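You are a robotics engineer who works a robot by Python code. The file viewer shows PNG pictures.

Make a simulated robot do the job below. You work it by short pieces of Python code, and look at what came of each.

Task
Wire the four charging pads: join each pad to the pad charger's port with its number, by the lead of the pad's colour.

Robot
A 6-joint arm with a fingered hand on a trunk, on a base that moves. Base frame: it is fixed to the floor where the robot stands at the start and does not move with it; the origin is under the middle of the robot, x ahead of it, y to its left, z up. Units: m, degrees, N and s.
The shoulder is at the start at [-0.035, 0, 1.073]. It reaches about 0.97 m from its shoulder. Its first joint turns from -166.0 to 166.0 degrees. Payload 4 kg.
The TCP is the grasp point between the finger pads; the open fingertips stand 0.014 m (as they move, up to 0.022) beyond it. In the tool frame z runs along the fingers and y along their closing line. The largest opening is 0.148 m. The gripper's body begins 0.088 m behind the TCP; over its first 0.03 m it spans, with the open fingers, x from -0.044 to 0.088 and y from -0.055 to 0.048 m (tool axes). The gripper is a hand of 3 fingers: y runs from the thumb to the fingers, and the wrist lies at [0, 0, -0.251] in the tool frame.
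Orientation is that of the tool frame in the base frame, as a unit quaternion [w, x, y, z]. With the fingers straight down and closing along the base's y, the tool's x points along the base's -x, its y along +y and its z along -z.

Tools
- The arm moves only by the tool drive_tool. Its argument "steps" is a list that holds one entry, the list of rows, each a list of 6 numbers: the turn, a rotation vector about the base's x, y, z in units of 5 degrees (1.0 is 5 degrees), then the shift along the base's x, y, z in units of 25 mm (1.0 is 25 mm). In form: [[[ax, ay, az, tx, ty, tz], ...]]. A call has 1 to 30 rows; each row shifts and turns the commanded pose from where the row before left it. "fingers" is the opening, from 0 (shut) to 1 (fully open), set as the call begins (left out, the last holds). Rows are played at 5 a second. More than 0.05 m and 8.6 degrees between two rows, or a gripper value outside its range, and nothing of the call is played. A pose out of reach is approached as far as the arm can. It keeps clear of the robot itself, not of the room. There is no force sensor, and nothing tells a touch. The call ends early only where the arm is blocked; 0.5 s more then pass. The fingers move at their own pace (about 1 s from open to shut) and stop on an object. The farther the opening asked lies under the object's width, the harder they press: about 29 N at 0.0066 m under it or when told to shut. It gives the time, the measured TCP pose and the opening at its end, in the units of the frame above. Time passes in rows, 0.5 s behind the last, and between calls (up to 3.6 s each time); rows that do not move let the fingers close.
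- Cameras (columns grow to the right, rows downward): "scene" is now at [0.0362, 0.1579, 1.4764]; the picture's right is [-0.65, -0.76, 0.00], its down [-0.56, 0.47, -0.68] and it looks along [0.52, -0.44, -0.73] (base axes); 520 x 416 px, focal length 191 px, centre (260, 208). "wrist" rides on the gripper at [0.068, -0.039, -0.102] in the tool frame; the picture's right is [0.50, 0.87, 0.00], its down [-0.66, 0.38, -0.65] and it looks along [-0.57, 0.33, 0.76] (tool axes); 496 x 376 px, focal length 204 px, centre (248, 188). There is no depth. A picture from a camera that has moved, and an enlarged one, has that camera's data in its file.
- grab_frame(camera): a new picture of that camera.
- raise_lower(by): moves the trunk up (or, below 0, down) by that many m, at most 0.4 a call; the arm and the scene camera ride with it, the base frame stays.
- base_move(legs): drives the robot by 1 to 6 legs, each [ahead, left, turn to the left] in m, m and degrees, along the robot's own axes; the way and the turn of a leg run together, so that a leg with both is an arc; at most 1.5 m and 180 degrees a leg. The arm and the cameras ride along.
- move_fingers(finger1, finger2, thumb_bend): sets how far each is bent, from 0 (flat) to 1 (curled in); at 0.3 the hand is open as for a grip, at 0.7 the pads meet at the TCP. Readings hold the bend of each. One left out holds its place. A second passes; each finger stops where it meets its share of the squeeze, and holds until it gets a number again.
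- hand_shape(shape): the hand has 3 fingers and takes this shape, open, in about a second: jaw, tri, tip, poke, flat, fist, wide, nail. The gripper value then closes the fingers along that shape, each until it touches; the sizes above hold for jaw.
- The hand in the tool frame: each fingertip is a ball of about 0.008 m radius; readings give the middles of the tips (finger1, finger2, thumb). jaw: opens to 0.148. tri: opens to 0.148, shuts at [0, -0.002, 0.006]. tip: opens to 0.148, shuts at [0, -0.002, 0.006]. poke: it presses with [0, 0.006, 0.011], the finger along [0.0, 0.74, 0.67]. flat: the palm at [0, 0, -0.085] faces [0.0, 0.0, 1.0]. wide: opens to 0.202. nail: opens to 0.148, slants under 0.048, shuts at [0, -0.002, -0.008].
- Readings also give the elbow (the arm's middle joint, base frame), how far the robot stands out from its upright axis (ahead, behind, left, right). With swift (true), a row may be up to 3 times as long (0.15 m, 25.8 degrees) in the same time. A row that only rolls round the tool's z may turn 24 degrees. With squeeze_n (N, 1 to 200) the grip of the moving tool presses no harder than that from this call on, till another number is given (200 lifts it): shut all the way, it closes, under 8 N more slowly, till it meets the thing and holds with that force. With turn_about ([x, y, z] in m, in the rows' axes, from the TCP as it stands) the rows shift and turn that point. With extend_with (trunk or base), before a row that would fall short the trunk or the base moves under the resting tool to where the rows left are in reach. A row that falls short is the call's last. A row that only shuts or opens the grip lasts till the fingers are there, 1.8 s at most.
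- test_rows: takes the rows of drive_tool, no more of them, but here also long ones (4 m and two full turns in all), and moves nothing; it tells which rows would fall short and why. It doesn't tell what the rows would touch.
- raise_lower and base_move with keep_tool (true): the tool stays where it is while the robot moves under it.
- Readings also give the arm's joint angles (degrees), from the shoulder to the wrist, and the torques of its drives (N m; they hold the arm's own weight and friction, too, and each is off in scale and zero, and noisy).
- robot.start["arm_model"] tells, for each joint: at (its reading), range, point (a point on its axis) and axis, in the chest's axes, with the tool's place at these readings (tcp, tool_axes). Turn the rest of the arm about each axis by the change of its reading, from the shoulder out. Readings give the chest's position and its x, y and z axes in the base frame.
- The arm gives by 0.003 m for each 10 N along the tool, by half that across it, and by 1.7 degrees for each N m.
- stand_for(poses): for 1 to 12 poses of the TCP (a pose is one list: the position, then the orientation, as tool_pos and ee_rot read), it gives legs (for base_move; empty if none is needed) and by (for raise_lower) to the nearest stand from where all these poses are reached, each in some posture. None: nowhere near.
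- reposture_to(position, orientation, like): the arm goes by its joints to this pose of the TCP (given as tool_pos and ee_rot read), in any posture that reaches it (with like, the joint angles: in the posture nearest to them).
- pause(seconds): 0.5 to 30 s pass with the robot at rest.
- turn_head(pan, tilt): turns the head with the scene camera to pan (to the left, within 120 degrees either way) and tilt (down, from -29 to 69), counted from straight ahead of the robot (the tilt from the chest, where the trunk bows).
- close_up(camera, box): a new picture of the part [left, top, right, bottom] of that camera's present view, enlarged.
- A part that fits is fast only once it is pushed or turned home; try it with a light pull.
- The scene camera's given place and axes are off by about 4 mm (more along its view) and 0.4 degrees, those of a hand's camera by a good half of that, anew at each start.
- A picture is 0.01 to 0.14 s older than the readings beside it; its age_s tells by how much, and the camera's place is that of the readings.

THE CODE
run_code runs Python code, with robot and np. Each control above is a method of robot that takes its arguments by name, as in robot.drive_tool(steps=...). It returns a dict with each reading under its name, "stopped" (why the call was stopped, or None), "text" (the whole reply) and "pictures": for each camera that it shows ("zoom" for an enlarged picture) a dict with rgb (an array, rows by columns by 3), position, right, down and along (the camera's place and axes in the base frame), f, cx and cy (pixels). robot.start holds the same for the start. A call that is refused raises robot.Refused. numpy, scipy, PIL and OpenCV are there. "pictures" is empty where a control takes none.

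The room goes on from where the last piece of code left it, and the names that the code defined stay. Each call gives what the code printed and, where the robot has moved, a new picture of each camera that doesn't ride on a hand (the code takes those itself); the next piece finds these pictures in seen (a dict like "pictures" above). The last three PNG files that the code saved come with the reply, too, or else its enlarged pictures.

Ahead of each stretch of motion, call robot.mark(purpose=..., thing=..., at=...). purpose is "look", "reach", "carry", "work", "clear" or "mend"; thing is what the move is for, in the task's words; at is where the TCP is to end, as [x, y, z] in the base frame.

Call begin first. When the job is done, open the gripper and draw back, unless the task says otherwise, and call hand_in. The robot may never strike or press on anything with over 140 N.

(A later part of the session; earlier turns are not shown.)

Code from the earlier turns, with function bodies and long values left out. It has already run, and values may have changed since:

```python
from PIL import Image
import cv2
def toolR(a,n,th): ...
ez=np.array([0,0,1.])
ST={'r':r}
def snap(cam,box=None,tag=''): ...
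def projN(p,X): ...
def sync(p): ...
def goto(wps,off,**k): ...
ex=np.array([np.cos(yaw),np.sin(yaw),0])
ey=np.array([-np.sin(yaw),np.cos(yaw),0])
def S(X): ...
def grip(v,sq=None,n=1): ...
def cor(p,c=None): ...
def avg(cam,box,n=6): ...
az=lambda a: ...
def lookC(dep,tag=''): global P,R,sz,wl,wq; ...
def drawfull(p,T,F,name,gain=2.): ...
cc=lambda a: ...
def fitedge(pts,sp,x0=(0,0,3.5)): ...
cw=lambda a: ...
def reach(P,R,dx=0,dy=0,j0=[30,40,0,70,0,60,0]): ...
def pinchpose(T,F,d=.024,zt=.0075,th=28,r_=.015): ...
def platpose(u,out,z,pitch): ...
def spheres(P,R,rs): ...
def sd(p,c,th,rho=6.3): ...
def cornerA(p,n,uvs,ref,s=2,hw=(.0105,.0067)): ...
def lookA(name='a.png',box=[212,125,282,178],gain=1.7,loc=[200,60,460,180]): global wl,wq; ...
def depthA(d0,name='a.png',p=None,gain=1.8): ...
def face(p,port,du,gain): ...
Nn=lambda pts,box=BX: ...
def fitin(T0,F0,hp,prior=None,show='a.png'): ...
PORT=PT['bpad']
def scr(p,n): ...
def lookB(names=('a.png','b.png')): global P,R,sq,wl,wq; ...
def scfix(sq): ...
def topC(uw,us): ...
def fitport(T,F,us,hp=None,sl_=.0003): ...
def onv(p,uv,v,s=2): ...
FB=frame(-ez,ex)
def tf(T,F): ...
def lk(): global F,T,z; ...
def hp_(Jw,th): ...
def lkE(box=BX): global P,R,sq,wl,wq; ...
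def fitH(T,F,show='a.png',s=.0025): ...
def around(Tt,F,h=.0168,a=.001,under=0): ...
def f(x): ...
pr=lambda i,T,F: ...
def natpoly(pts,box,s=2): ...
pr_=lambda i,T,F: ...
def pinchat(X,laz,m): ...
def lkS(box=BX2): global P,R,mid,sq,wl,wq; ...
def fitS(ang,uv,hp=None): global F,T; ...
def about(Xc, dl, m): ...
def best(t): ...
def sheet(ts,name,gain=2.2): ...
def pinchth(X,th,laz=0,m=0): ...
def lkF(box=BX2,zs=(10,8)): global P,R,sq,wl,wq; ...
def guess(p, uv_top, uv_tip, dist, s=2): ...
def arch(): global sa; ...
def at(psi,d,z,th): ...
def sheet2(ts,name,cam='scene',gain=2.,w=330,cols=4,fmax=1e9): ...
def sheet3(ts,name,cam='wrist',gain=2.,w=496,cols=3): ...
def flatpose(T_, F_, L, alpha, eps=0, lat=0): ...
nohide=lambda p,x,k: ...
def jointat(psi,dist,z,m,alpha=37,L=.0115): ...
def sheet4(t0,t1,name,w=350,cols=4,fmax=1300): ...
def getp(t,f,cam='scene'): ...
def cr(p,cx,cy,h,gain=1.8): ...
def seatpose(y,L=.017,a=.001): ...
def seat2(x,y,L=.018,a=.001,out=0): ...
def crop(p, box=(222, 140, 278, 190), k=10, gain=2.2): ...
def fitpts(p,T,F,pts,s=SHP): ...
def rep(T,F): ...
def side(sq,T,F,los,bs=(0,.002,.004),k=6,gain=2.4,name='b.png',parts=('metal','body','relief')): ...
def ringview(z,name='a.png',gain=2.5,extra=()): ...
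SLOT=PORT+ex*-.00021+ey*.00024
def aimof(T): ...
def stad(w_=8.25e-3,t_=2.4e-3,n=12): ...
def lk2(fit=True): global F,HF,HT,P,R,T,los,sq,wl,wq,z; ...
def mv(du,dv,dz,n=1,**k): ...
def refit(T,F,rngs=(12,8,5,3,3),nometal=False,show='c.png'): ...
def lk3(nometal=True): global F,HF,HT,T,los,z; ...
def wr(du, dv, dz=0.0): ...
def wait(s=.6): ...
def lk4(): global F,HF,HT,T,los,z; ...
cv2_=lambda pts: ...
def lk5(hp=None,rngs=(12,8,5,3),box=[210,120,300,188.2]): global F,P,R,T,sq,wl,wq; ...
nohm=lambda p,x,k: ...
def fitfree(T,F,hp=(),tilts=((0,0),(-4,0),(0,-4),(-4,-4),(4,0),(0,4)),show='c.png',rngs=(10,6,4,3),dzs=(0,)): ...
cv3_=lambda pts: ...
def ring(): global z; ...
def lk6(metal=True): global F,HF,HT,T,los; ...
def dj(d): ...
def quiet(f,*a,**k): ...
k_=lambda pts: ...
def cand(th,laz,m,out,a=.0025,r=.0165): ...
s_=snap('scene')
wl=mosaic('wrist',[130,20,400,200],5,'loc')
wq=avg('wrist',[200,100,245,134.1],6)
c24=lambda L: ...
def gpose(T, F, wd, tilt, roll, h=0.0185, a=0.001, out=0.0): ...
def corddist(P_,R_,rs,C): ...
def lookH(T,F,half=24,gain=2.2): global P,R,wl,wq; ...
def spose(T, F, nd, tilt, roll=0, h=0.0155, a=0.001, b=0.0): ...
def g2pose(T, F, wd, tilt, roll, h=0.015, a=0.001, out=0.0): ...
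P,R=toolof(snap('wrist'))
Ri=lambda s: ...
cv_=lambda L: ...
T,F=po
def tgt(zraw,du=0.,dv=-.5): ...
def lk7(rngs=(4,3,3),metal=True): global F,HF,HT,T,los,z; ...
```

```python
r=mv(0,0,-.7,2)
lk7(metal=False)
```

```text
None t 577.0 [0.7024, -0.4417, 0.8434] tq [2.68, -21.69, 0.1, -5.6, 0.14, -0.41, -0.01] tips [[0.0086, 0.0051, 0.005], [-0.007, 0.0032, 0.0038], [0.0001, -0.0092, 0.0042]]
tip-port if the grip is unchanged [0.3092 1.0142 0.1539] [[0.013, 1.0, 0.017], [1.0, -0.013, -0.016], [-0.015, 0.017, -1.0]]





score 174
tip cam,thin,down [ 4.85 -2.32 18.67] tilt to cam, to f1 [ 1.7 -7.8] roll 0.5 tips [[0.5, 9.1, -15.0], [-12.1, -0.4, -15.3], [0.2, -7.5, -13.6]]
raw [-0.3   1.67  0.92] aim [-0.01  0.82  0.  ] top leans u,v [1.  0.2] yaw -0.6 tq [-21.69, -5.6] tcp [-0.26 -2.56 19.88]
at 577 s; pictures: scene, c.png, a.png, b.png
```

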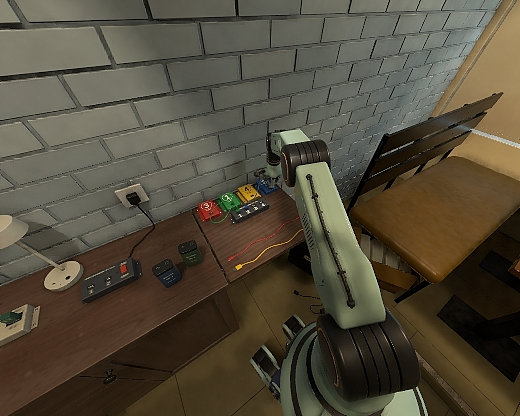

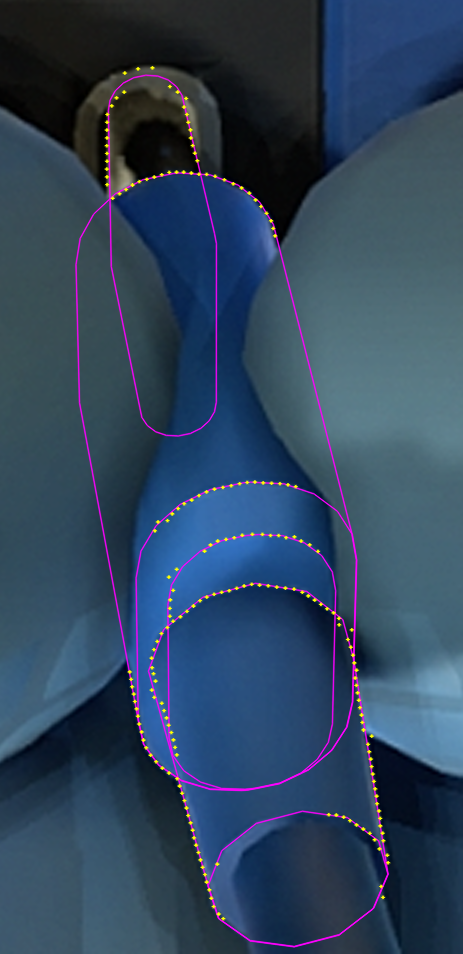

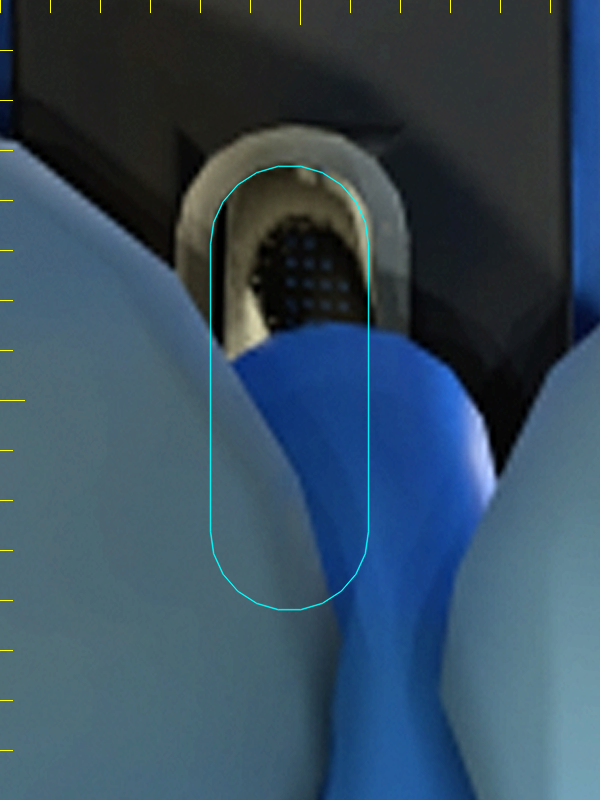

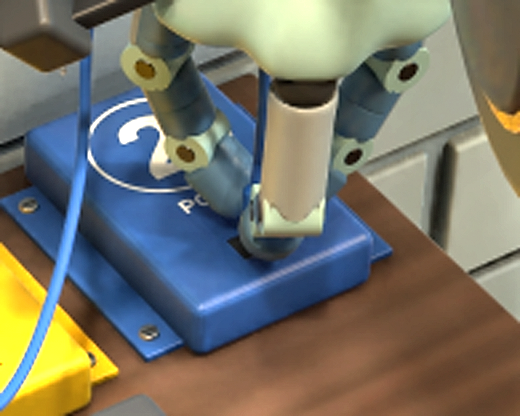

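```python
r=mv(0,0,2.2,2)
r=grip(.08,6,4)
Tin,Fin=T.copy(),F.copy()
lk5()
```

```text
None t 577.9 [0.7021, -0.4412, 0.8439] tq [2.79, -24.16, 0.12, -7.09, 0.13, -0.33, -0.02] tips [[0.0086, 0.0051, 0.005], [-0.0064, 0.0032, 0.004], [0.0001, -0.0092, 0.0042]]
None t 579.2 pos [0.7024, -0.4412, 0.8437] width 0.0123 bend [0.67, 0.67, 0.66] tips [[0.0122, 0.0078, 0.0065], [-0.0119, 0.0066, 0.0066], [0.0, -0.0141, 0.0066]] tq [2.81, -24.51, 0.39, -7.19, 0.04, -0.22, -0.01]
located by ['bs1', 'two', 'ys2'] shift mm [-1.32  0.57  1.21] [-0.06  0.04  0.01] res [ 0.05 -0.07  0.07  0.13 -0.1  -0.04]
located by ['bs1', 'two', 'ys', 'ys2'] shift mm [-1.14  0.77  1.22] [-0.08  0.08 -0.1 ] res [ 0.03  0.08  0.1   0.11  0.04 -0.18 -0.15  0.01]
located by ['s', 's'] shift mm [-0.13  0.28  0.06] [ 0.01 -0.01 -0.02] res [-0.03  0.02  0.03 -0.02]
tips [[13.1, 4.5, 15.1], [-0.0, -15.7, 14.1], [-11.8, 4.9, 12.0]] tcp [-0.5 -1.9 20.2]
at 579 s; pictures: scene, b.png, a.png
```

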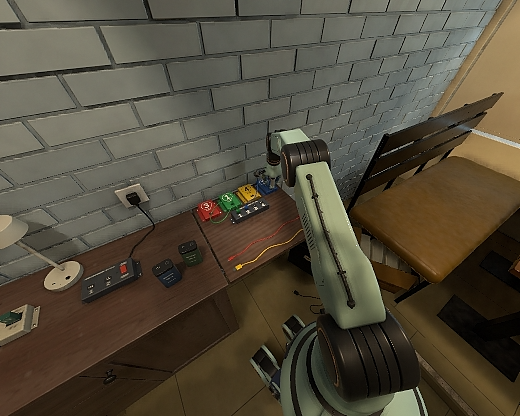

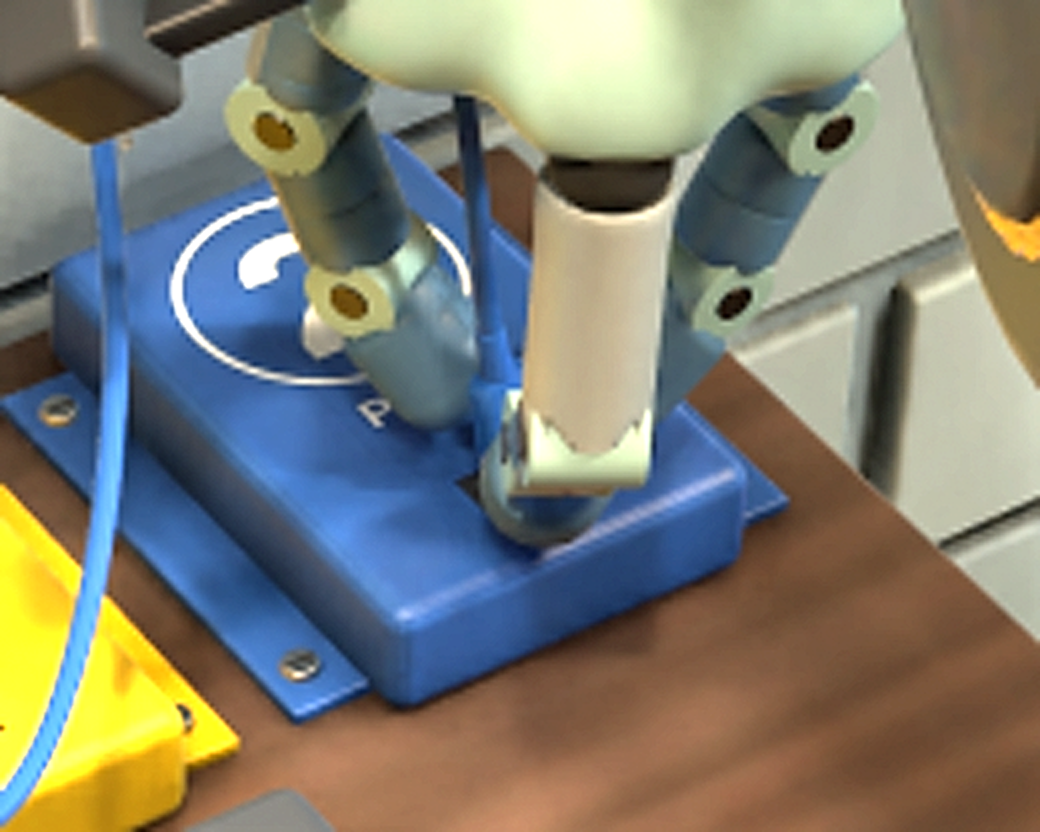

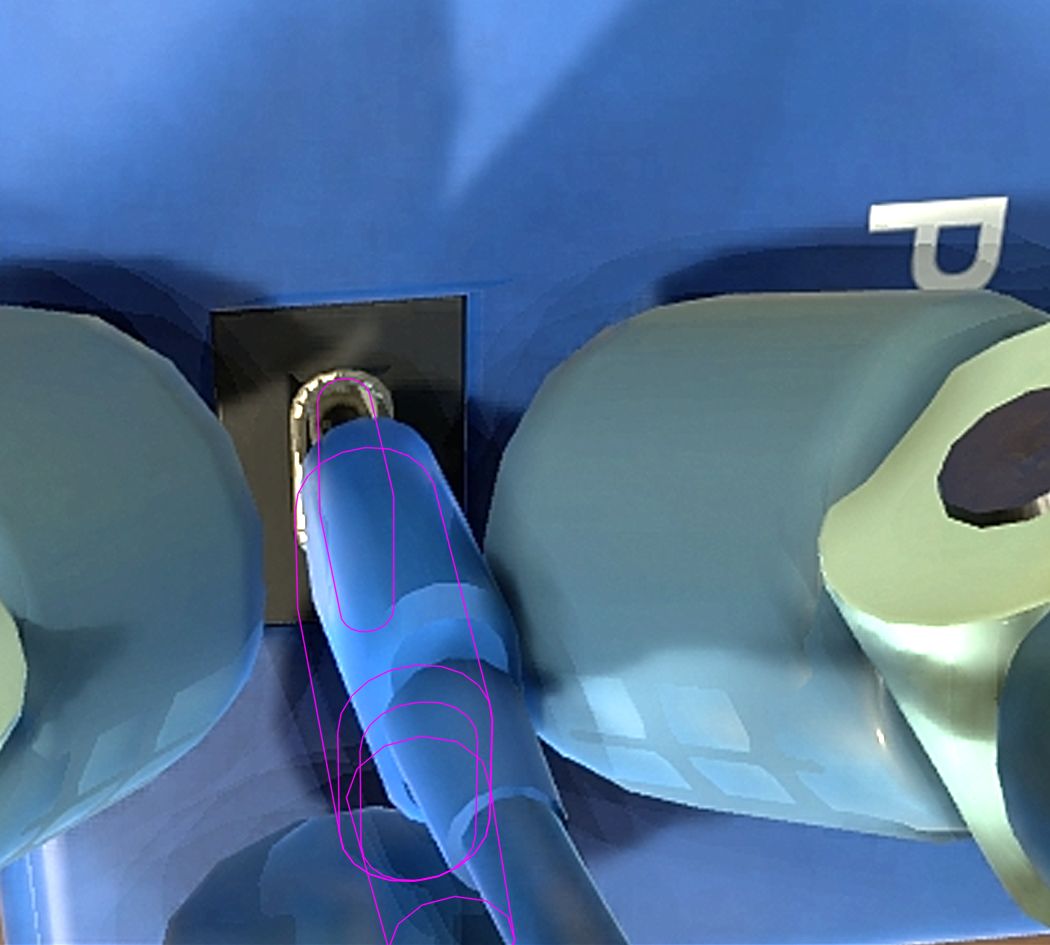

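```python
pts={'body':cv3_([(370,418),(335,428),(312,450),(302,500),(312,595),(345,690),(395,800),(415,820),(405,422),(440,465),(480,555),(515,640)]),
     'relief':cv3_([(390,712),(410,680),(450,660),(495,668),(525,700),(545,760),(566,815),(410,790),(440,845),(465,880)])}
T,F=fitpts(wq,Tin,Fin,pts)
hp=[cv3_([(1050,290),(700,295),(590,340),(520,420),(485,540),(515,620),(530,700),(560,770),(700,830),(1050,860)]),cv3_([(468,830),(490,800),(540,795),(570,825),(630,945),(510,945)])]
T,F=fitfree(T,F,hp,tilts=((0,0),(2,0),(-2,0)),rngs=(4,3))
print('relief mid rel slot',S(T-F[:,2]*.027-SLOT)*1000)
```

```text
rms 0.66
scores [203, 78, 94] raw [-0.49  1.85  1.29] top leans u,v [4.9 8.1] yaw 5.4
tip cam,thin,down [ 4.38 -2.29 18.67] tilt to cam, to f1 [ -6.2 -11.7] roll -6.7 tips [[-0.5, 12.3, -15.2], [-19.1, -2.3, -10.2], [2.8, -12.0, -10.0]]
relief mid rel slot [ 2.0337  5.4046 27.9172]
at 579 s; pictures: c.png
```

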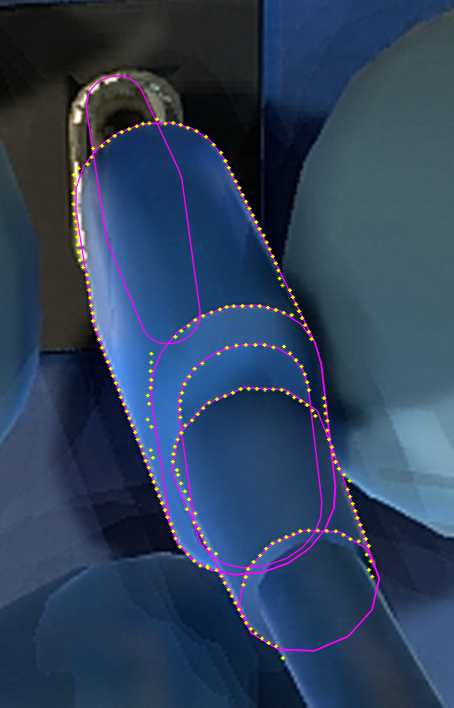

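```python
Rup=toolR(-ez,az(150),90);Pup=SLOT+(ex*1.+ey*1.+ez*32)*.001
off=sync(wl)
r=goto([(Pup,Rup)],off,vmax=.003,amax=2)
lk5()
```

```text
rows 5 t 580.6 pos [ 0.7056 -0.4393  0.8553] err mm [ 0.2 -2.  -0.9] deg [-0.19 -0.27 -0.25] j [31.0, 62.5, 0.0, 33.9, 5.0, 75.4, 6.1] tq [2.72, -25.26, 0.25, -7.64, 0.02, -0.07, 0.01] bend [0.67, 0.67, 0.66] tips [[0.0122, 0.0078, 0.0065], [-0.0119, 0.0066, 0.0066], [0.0, -0.0141, 0.0066]]
located by ['bs1', 'bs2', 'port', 'two', 'ys2'] shift mm [-0.44  0.63  2.3 ] [-0.03  0.08  0.03] res [-0.01 -0.12 -0.09 -0.06  0.15  0.07  0.03  0.15 -0.05 -0.01]
located by ['bs1', 'bs2', 'port', 'two', 'ys2'] shift mm [-0.46  0.6   2.32] [-0.02  0.07  0.02] res [-0.   -0.12 -0.07 -0.06  0.12  0.13  0.01  0.07 -0.04  0.01]
located by ['s', 's'] shift mm [-0.44  0.32  0.21] [-0.01 -0.01  0.01] res [ 0.01  0.04 -0.01 -0.04]
tips [[14.6, 7.3, 25.8], [1.5, -12.9, 25.8], [-10.4, 7.8, 25.8]] tcp [ 1.8  0.7 32.4]
at 581 s; pictures: scene, b.png, a.png
```

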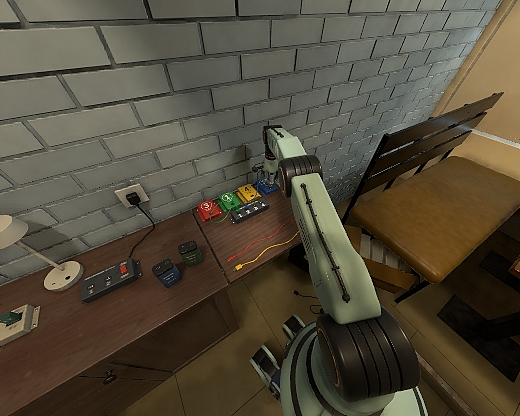

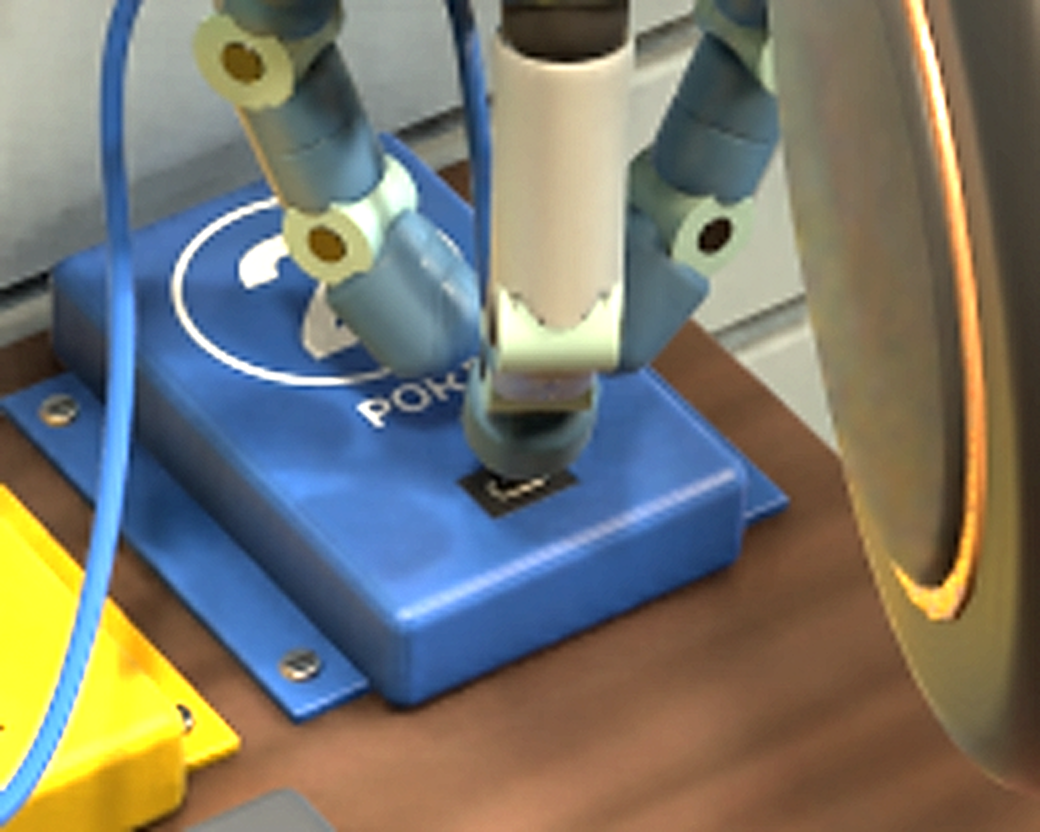

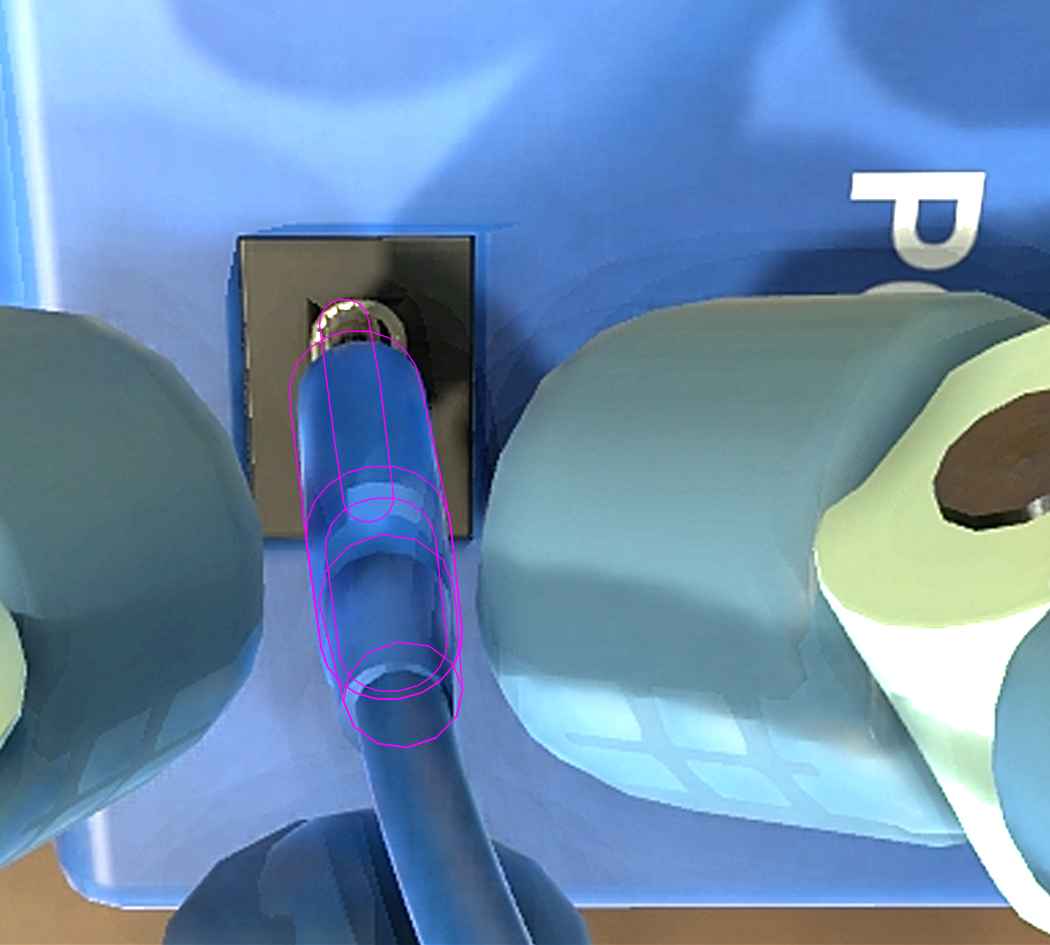

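```python
r=mv(-1.6,-.6,-.8,3,fingers=.04,squeeze_n=14)
r=mv(0,0,-2,4,fingers=0.,squeeze_n=14)
lk5();print(ST['r']['bend'],ST['r']['fingertips'])
```

```text
None t 582.1 [0.705, -0.4396, 0.8557] tq [2.33, -23.38, 0.14, -6.14, 0.17, 0.17, 0.03] tips [[0.0085, 0.0049, 0.0052], [-0.005, 0.0027, 0.0024], [0.0004, -0.0102, 0.0052]]
None t 583.0 [0.7046, -0.4401, 0.8555] tq [1.79, -21.33, 0.19, -5.38, 0.24, 0.07, -0.03] tips [[0.0081, 0.0038, 0.0043], [-0.0056, 0.0028, 0.0049], [0.0004, -0.0102, 0.0052]]
located by ['bs1', 'bs2', 'port', 'two', 'ys', 'ys2'] shift mm [-0.05  1.18  2.03] [-0.03  0.12 -0.06] res [ 0.02 -0.02 -0.1  -0.07  0.19  0.14 -0.01  0.13  0.04 -0.16 -0.09  0.01]
located by ['bs1', 'bs2', 'port', 'two', 'ys', 'ys2'] shift mm [-0.05  1.2   2.05] [-0.04  0.12 -0.06] res [ 0.02 -0.02 -0.1  -0.06  0.14  0.16  0.04  0.09  0.03 -0.15 -0.09  0.03]
located by ['s', 's', 's'] shift mm [ 0.43  0.08 -0.49] [-0.01  0.   -0.01] res [-0.03  0.03  0.11  0.   -0.08 -0.03]
tips [[6.3, 5.3, 28.1], [-1.5, -6.0, 27.6], [-9.7, 5.7, 27.3]] tcp [-1.1  0.2 32.5]
[0.7, 0.71, 0.68] [[0.0081, 0.0038, 0.0043], [-0.0056, 0.0028, 0.0049], [0.0004, -0.0102, 0.0052]]
at 583 s; pictures: scene, b.png, a.png
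```

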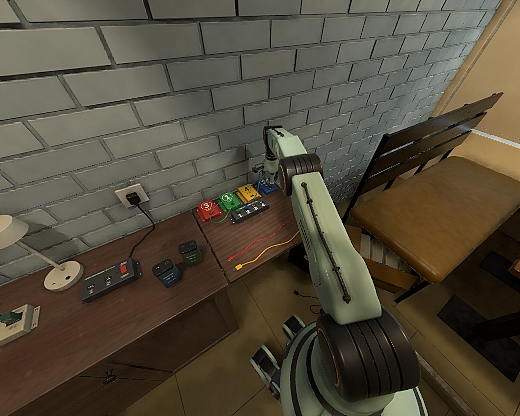

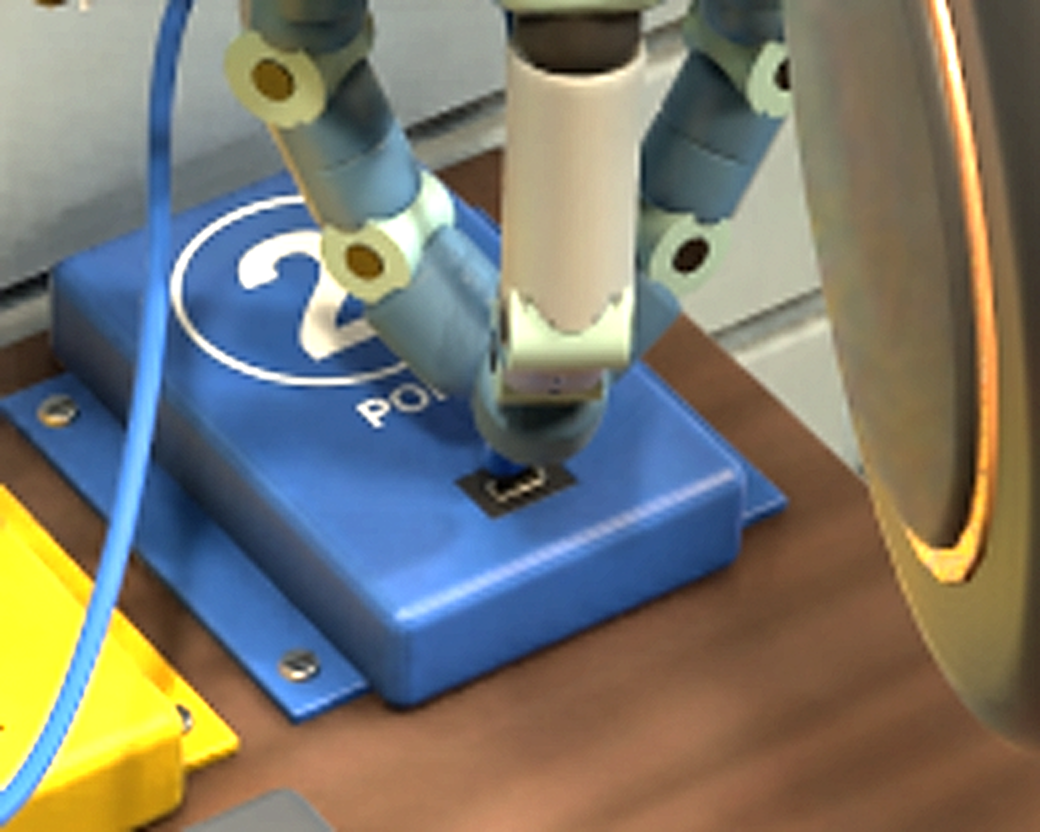

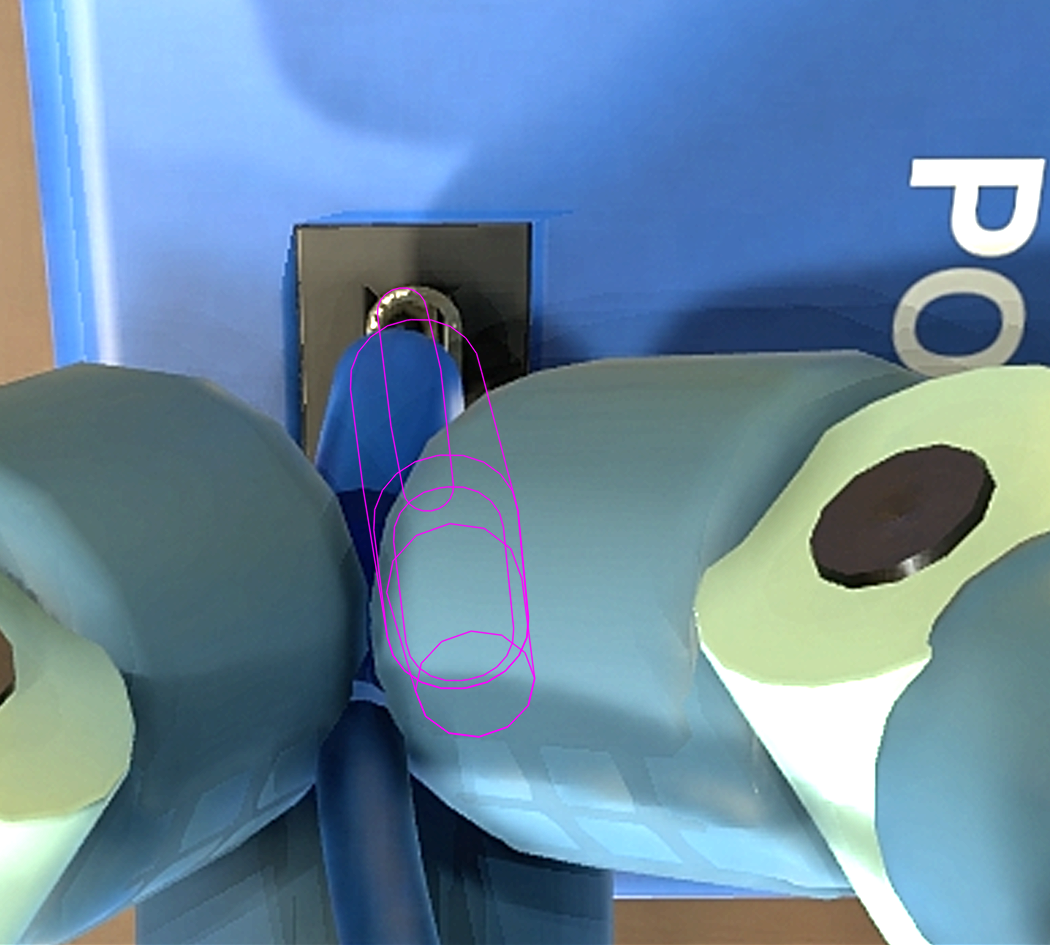

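```python
def cupc():
    t=np.array([S(P+R@t_-SLOT)*1000 for t_ in wl['tips']]);A_=2*(t[1:,:2]-t[0,:2]);b_=(t[1:,:2]**2).sum(1)-(t[0,:2]**2).sum();c=np.linalg.solve(A_,b_)
    print('cup centre',c.round(2),'radius',np.linalg.norm(t[0,:2]-c).round(2),'height',t[:,2].mean().round(2));return c
r=mv(1.4,-2.2,-.5,3)
r=mv(0,0,-3.5,3)
T,F=SLOT-ez*.003,FB
quiet(lk5);c=cupc()
```

```text
None t 583.8 [0.705, -0.4417, 0.8549] tq [2.57, -19.84, 0.11, -5.13, 0.13, 0.02, -0.04] tips [[0.0081, 0.0038, 0.0043], [-0.0052, 0.003, 0.0028], [-0.0002, -0.0095, 0.0047]]
None t 584.6 [0.7043, -0.4419, 0.853] tq [1.82, -18.2, 0.28, -4.03, 0.26, 0.0, -0.06] tips [[0.0081, 0.0038, 0.0043], [-0.0052, 0.003, 0.0028], [-0.0002, -0.0095, 0.0047]]
tips [[7.7, 2.8, 26.0], [0.3, -8.2, 27.6], [-8.0, 2.4, 25.7]] tcp [ 0.3 -2.2 30.3]
cup centre [ 0.14 -0.21] radius 8.26 height 26.4
at 585 s; pictures: scene, b.png, a.png
```

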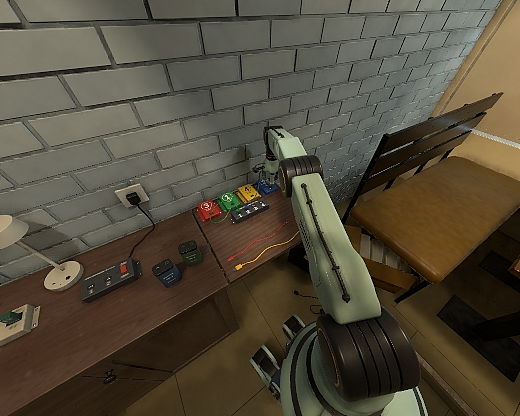

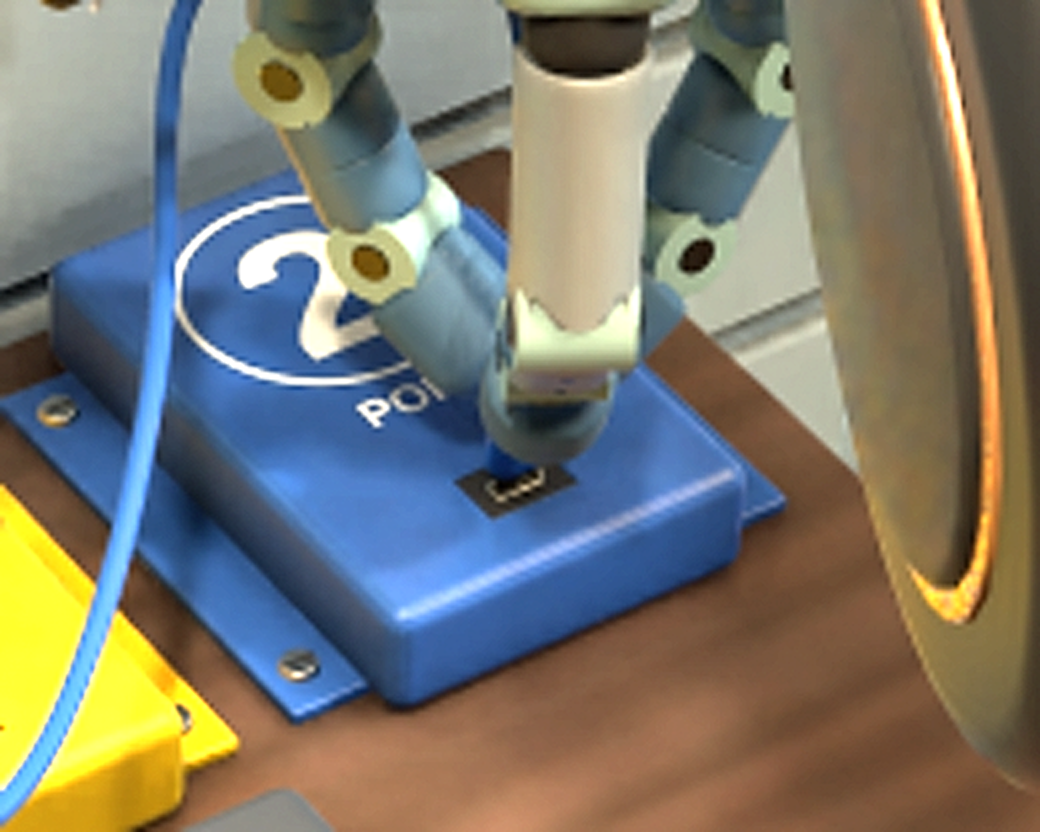

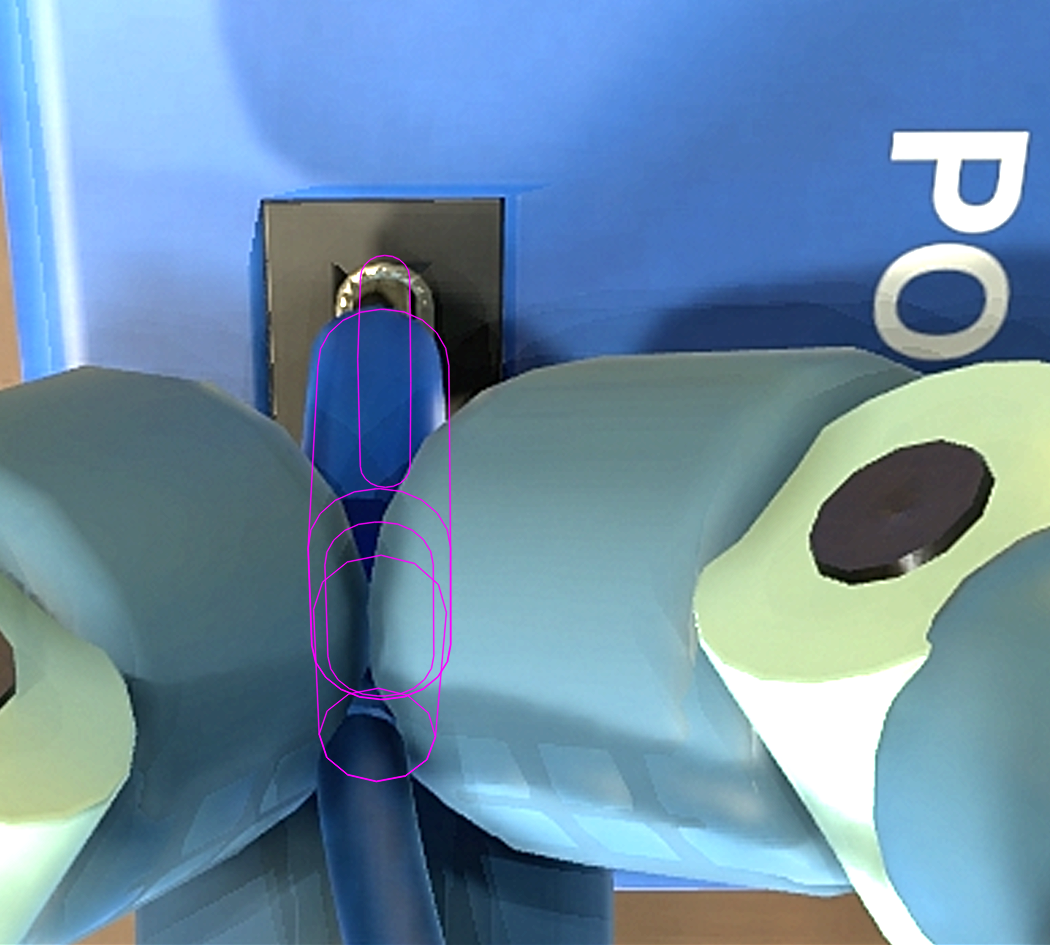

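```python
r=mv(0.2,0,-5.5,5)
T,F=SLOT-ez*.0074,FB
quiet(lk5);c=cupc()
```

```text
None t 585.8 [0.7059, -0.4421, 0.8483] tq [2.25, -17.12, 0.41, -3.11, 0.26, -0.09, -0.02] tips [[0.0081, 0.0038, 0.0043], [-0.0052, 0.003, 0.0028], [-0.0002, -0.0095, 0.0047]]
tips [[8.6, 3.2, 21.2], [1.2, -7.9, 22.8], [-7.1, 2.7, 20.9]] tcp [ 1.2 -1.9 25.5]
cup centre [1.01 0.13] radius 8.26 height 21.61
at 586 s; pictures: scene, b.png, a.png
```

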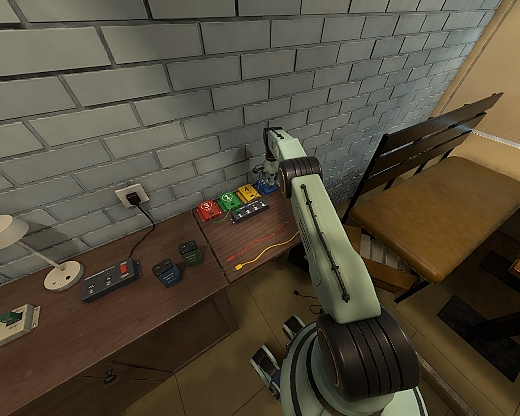

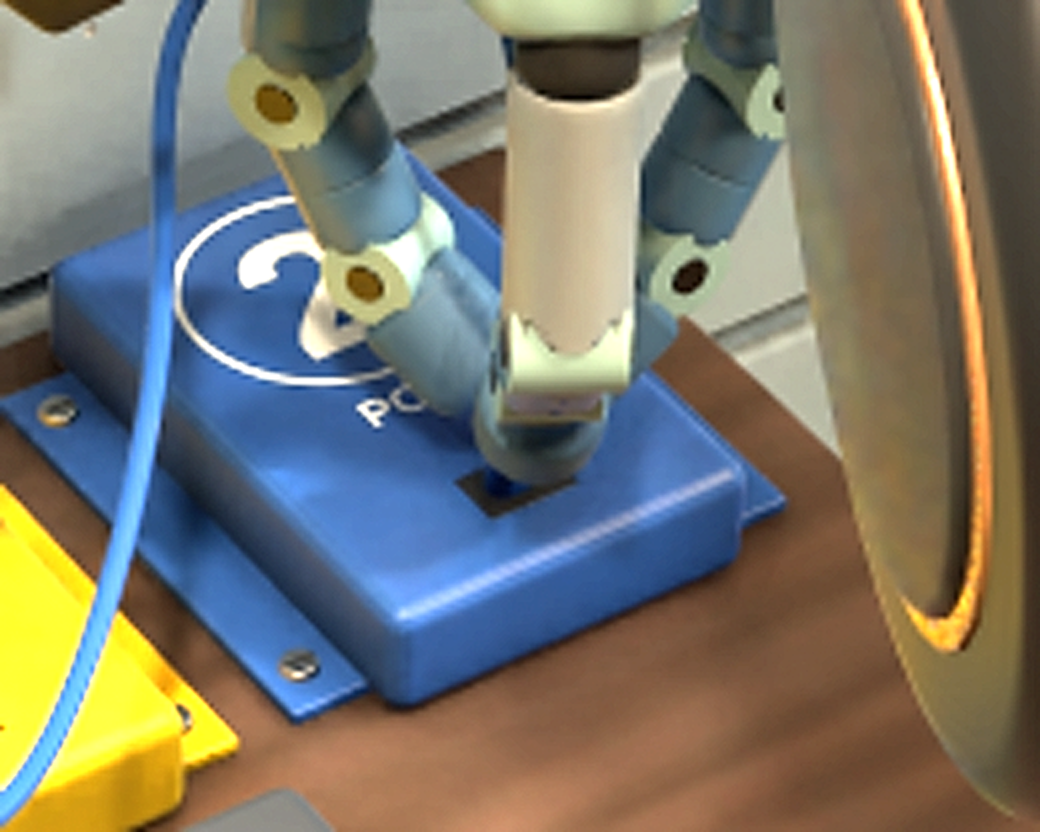

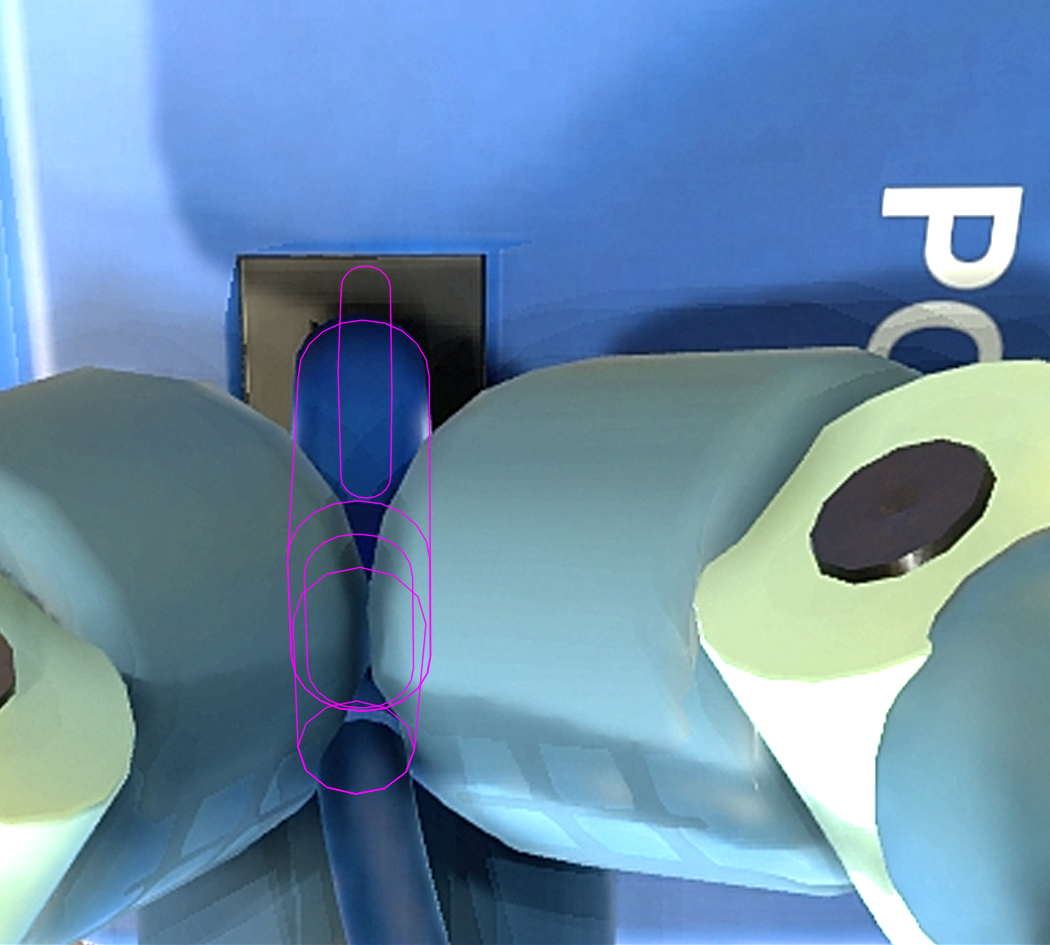

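```python
r=mv(-.6,0,-2.5,3)
quiet(lk5);c=cupc()
robot.mark(purpose='clear',thing='blue lead USB-C plug',at=(P+ez*.01).tolist())
r=mv(0,0,7,3)
r=grip(.2,6,4)
quiet(lk5)
w_=snap('wrist');Image.fromarray(cv2.resize(np.clip(w_['rgb']*1.3,0,255).astype(np.uint8),None,fx=2,fy=2,interpolation=cv2.INTER_CUBIC)).save('c.png')
```

```text
None t 586.5 [0.7053, -0.4425, 0.8481] tq [1.8, -14.19, 0.09, -2.02, 0.28, 0.13, -0.05] tips [[0.0081, 0.0038, 0.0043], [-0.0052, 0.003, 0.0028], [-0.0002, -0.0095, 0.0047]]
tips [[8.0, 3.0, 21.0], [0.6, -8.0, 22.5], [-7.7, 2.6, 20.6]] tcp [ 0.6 -2.  25.3]
cup centre [ 0.42 -0.04] radius 8.26 height 21.37
None t 587.3 [0.7044, -0.4415, 0.8494] tq [2.38, -21.76, 0.15, -5.69, 0.01, 0.11, 0.07] tips [[0.0081, 0.0038, 0.0043], [-0.0055, 0.0029, 0.0041], [-0.0002, -0.0095, 0.0047]]
None t 588.9 pos [0.7043, -0.4415, 0.8471] width 0.0296 bend [0.62, 0.62, 0.62] tips [[0.0197, 0.0119, 0.0068], [-0.0204, 0.0121, 0.0065], [-0.0003, -0.0232, 0.0058]] tq [2.94, -25.41, 0.27, -7.3, 0.01, -0.09, -0.01]
tips [[20.6, 9.2, 16.5], [0.6, -25.5, 16.9], [-19.7, 9.7, 17.7]] tcp [ 0.5 -1.8 23.4]
at 589 s; pictures: scene, b.png, a.png, c.png
```

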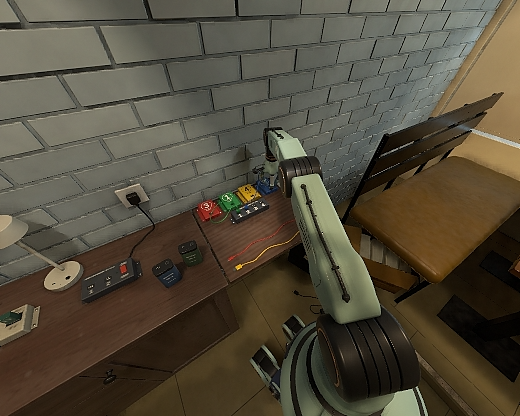

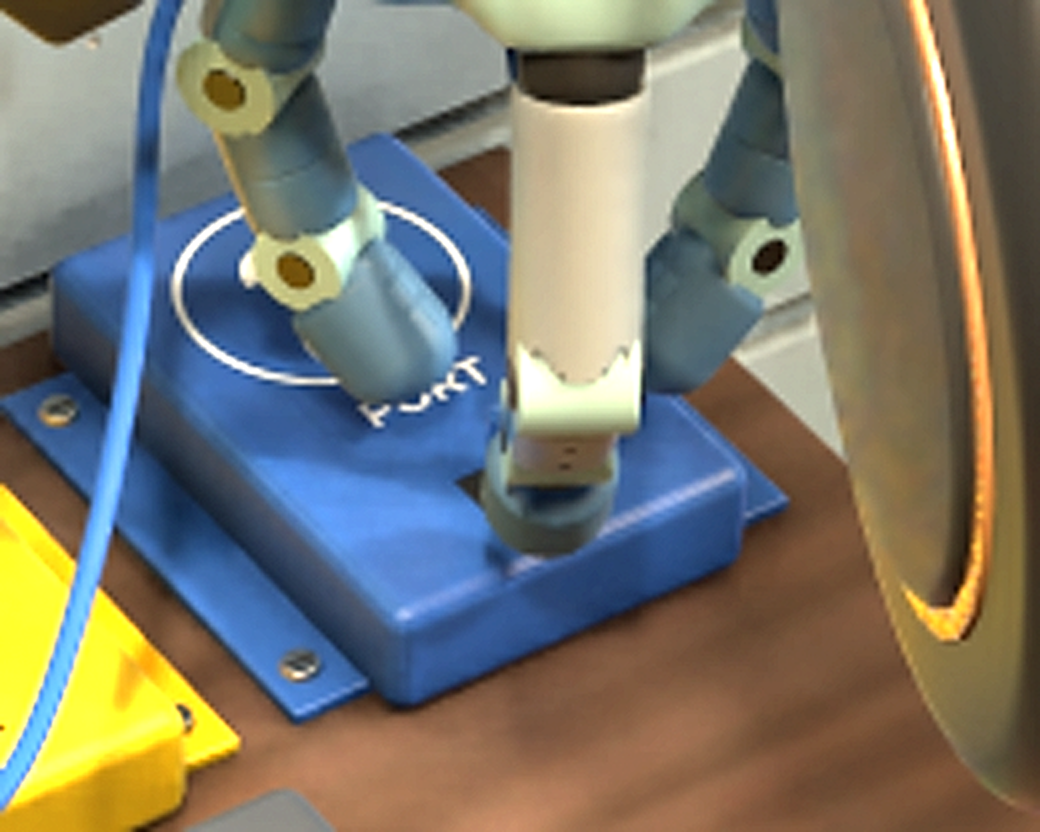

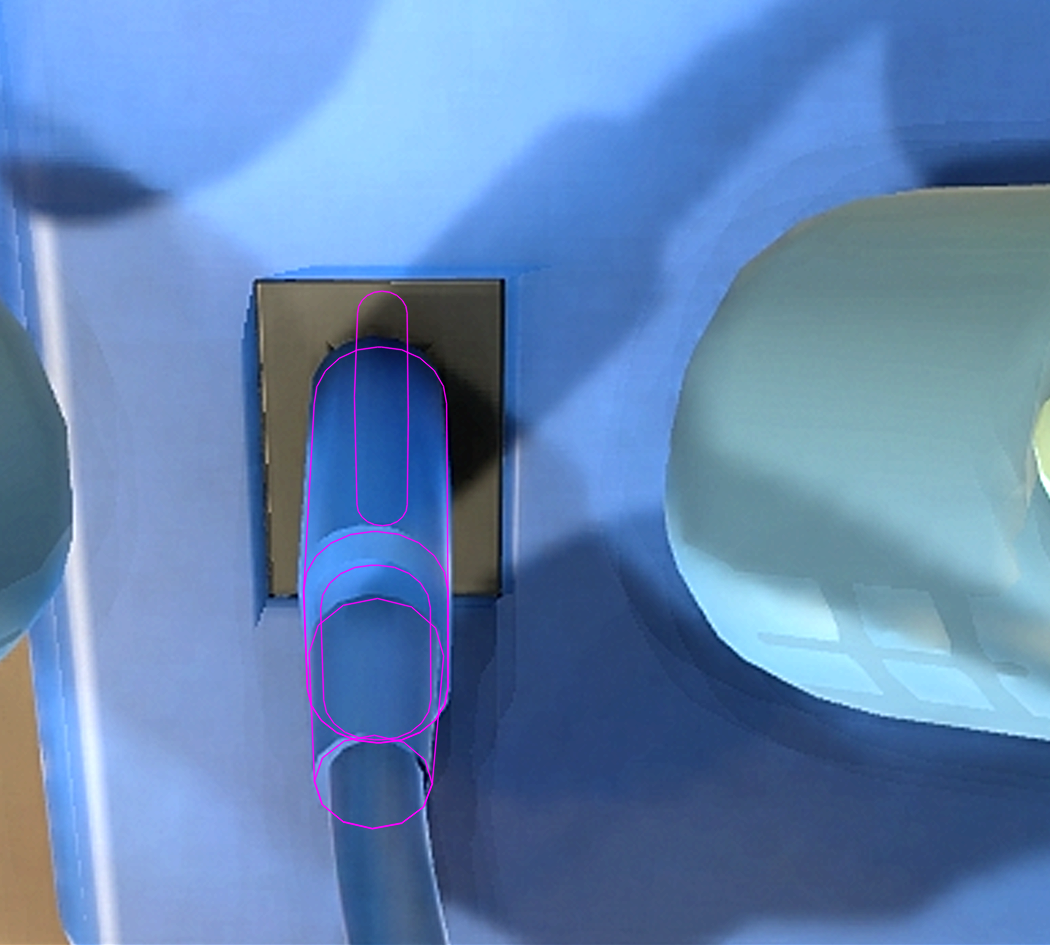

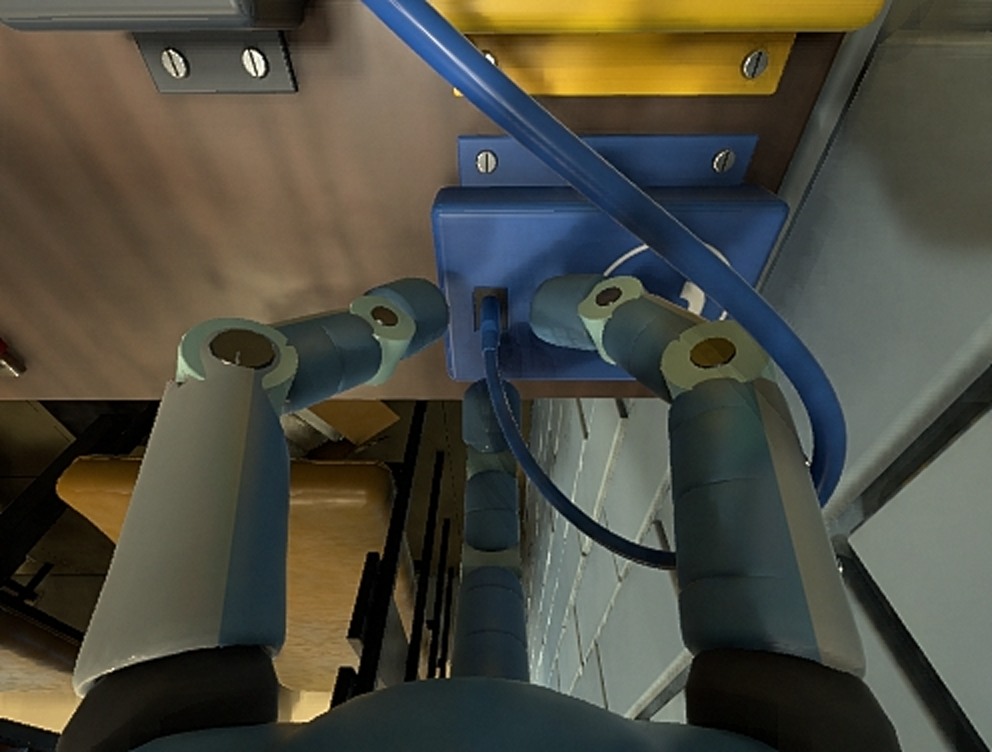

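```python
off=sync(wl)
P1=SLOT+ez*.034;R1=toolR(-ez,az(245),90)
robot.mark(purpose='clear',thing='blue lead',at=(SLOT+ez*.14).tolist())
r=goto([(P1,R1)],off,vmax=.01,amax=8)
w_=snap('wrist');Image.fromarray(cv2.resize(np.clip(w_['rgb']*1.3,0,255).astype(np.uint8),None,fx=2,fy=2,interpolation=cv2.INTER_CUBIC)).save('a.png')
u=projN(cor(s_),PORT+ez*.04+ey*.06);sq=avg('scene',[u[0]-45,u[1]-36,u[0]+45,u[1]+36],3);Image.fromarray(cv2.resize(np.clip(sq['rgb']*1.4,0,255).astype(np.uint8),None,fx=2,fy=2,interpolation=cv2.INTER_CUBIC)).save('b.png')
```

```text
rows 13 t 591.9 pos [ 0.7054 -0.44    0.8587] err mm [ 1.4 -2.1 -0.3] deg [-0.02 -0.13 -0.13] j [31.1, 61.5, 0.0, 35.6, 5.3, 74.6, -89.5] tq [2.43, -25.74, 0.35, -7.36, 0.01, -0.09, 0.02] bend [0.62, 0.62, 0.62] tips [[0.0197, 0.0119, 0.0068], [-0.0204, 0.0121, 0.0065], [-0.0003, -0.0232, 0.0058]]
at 592 s; pictures: scene, a.png, b.png
```

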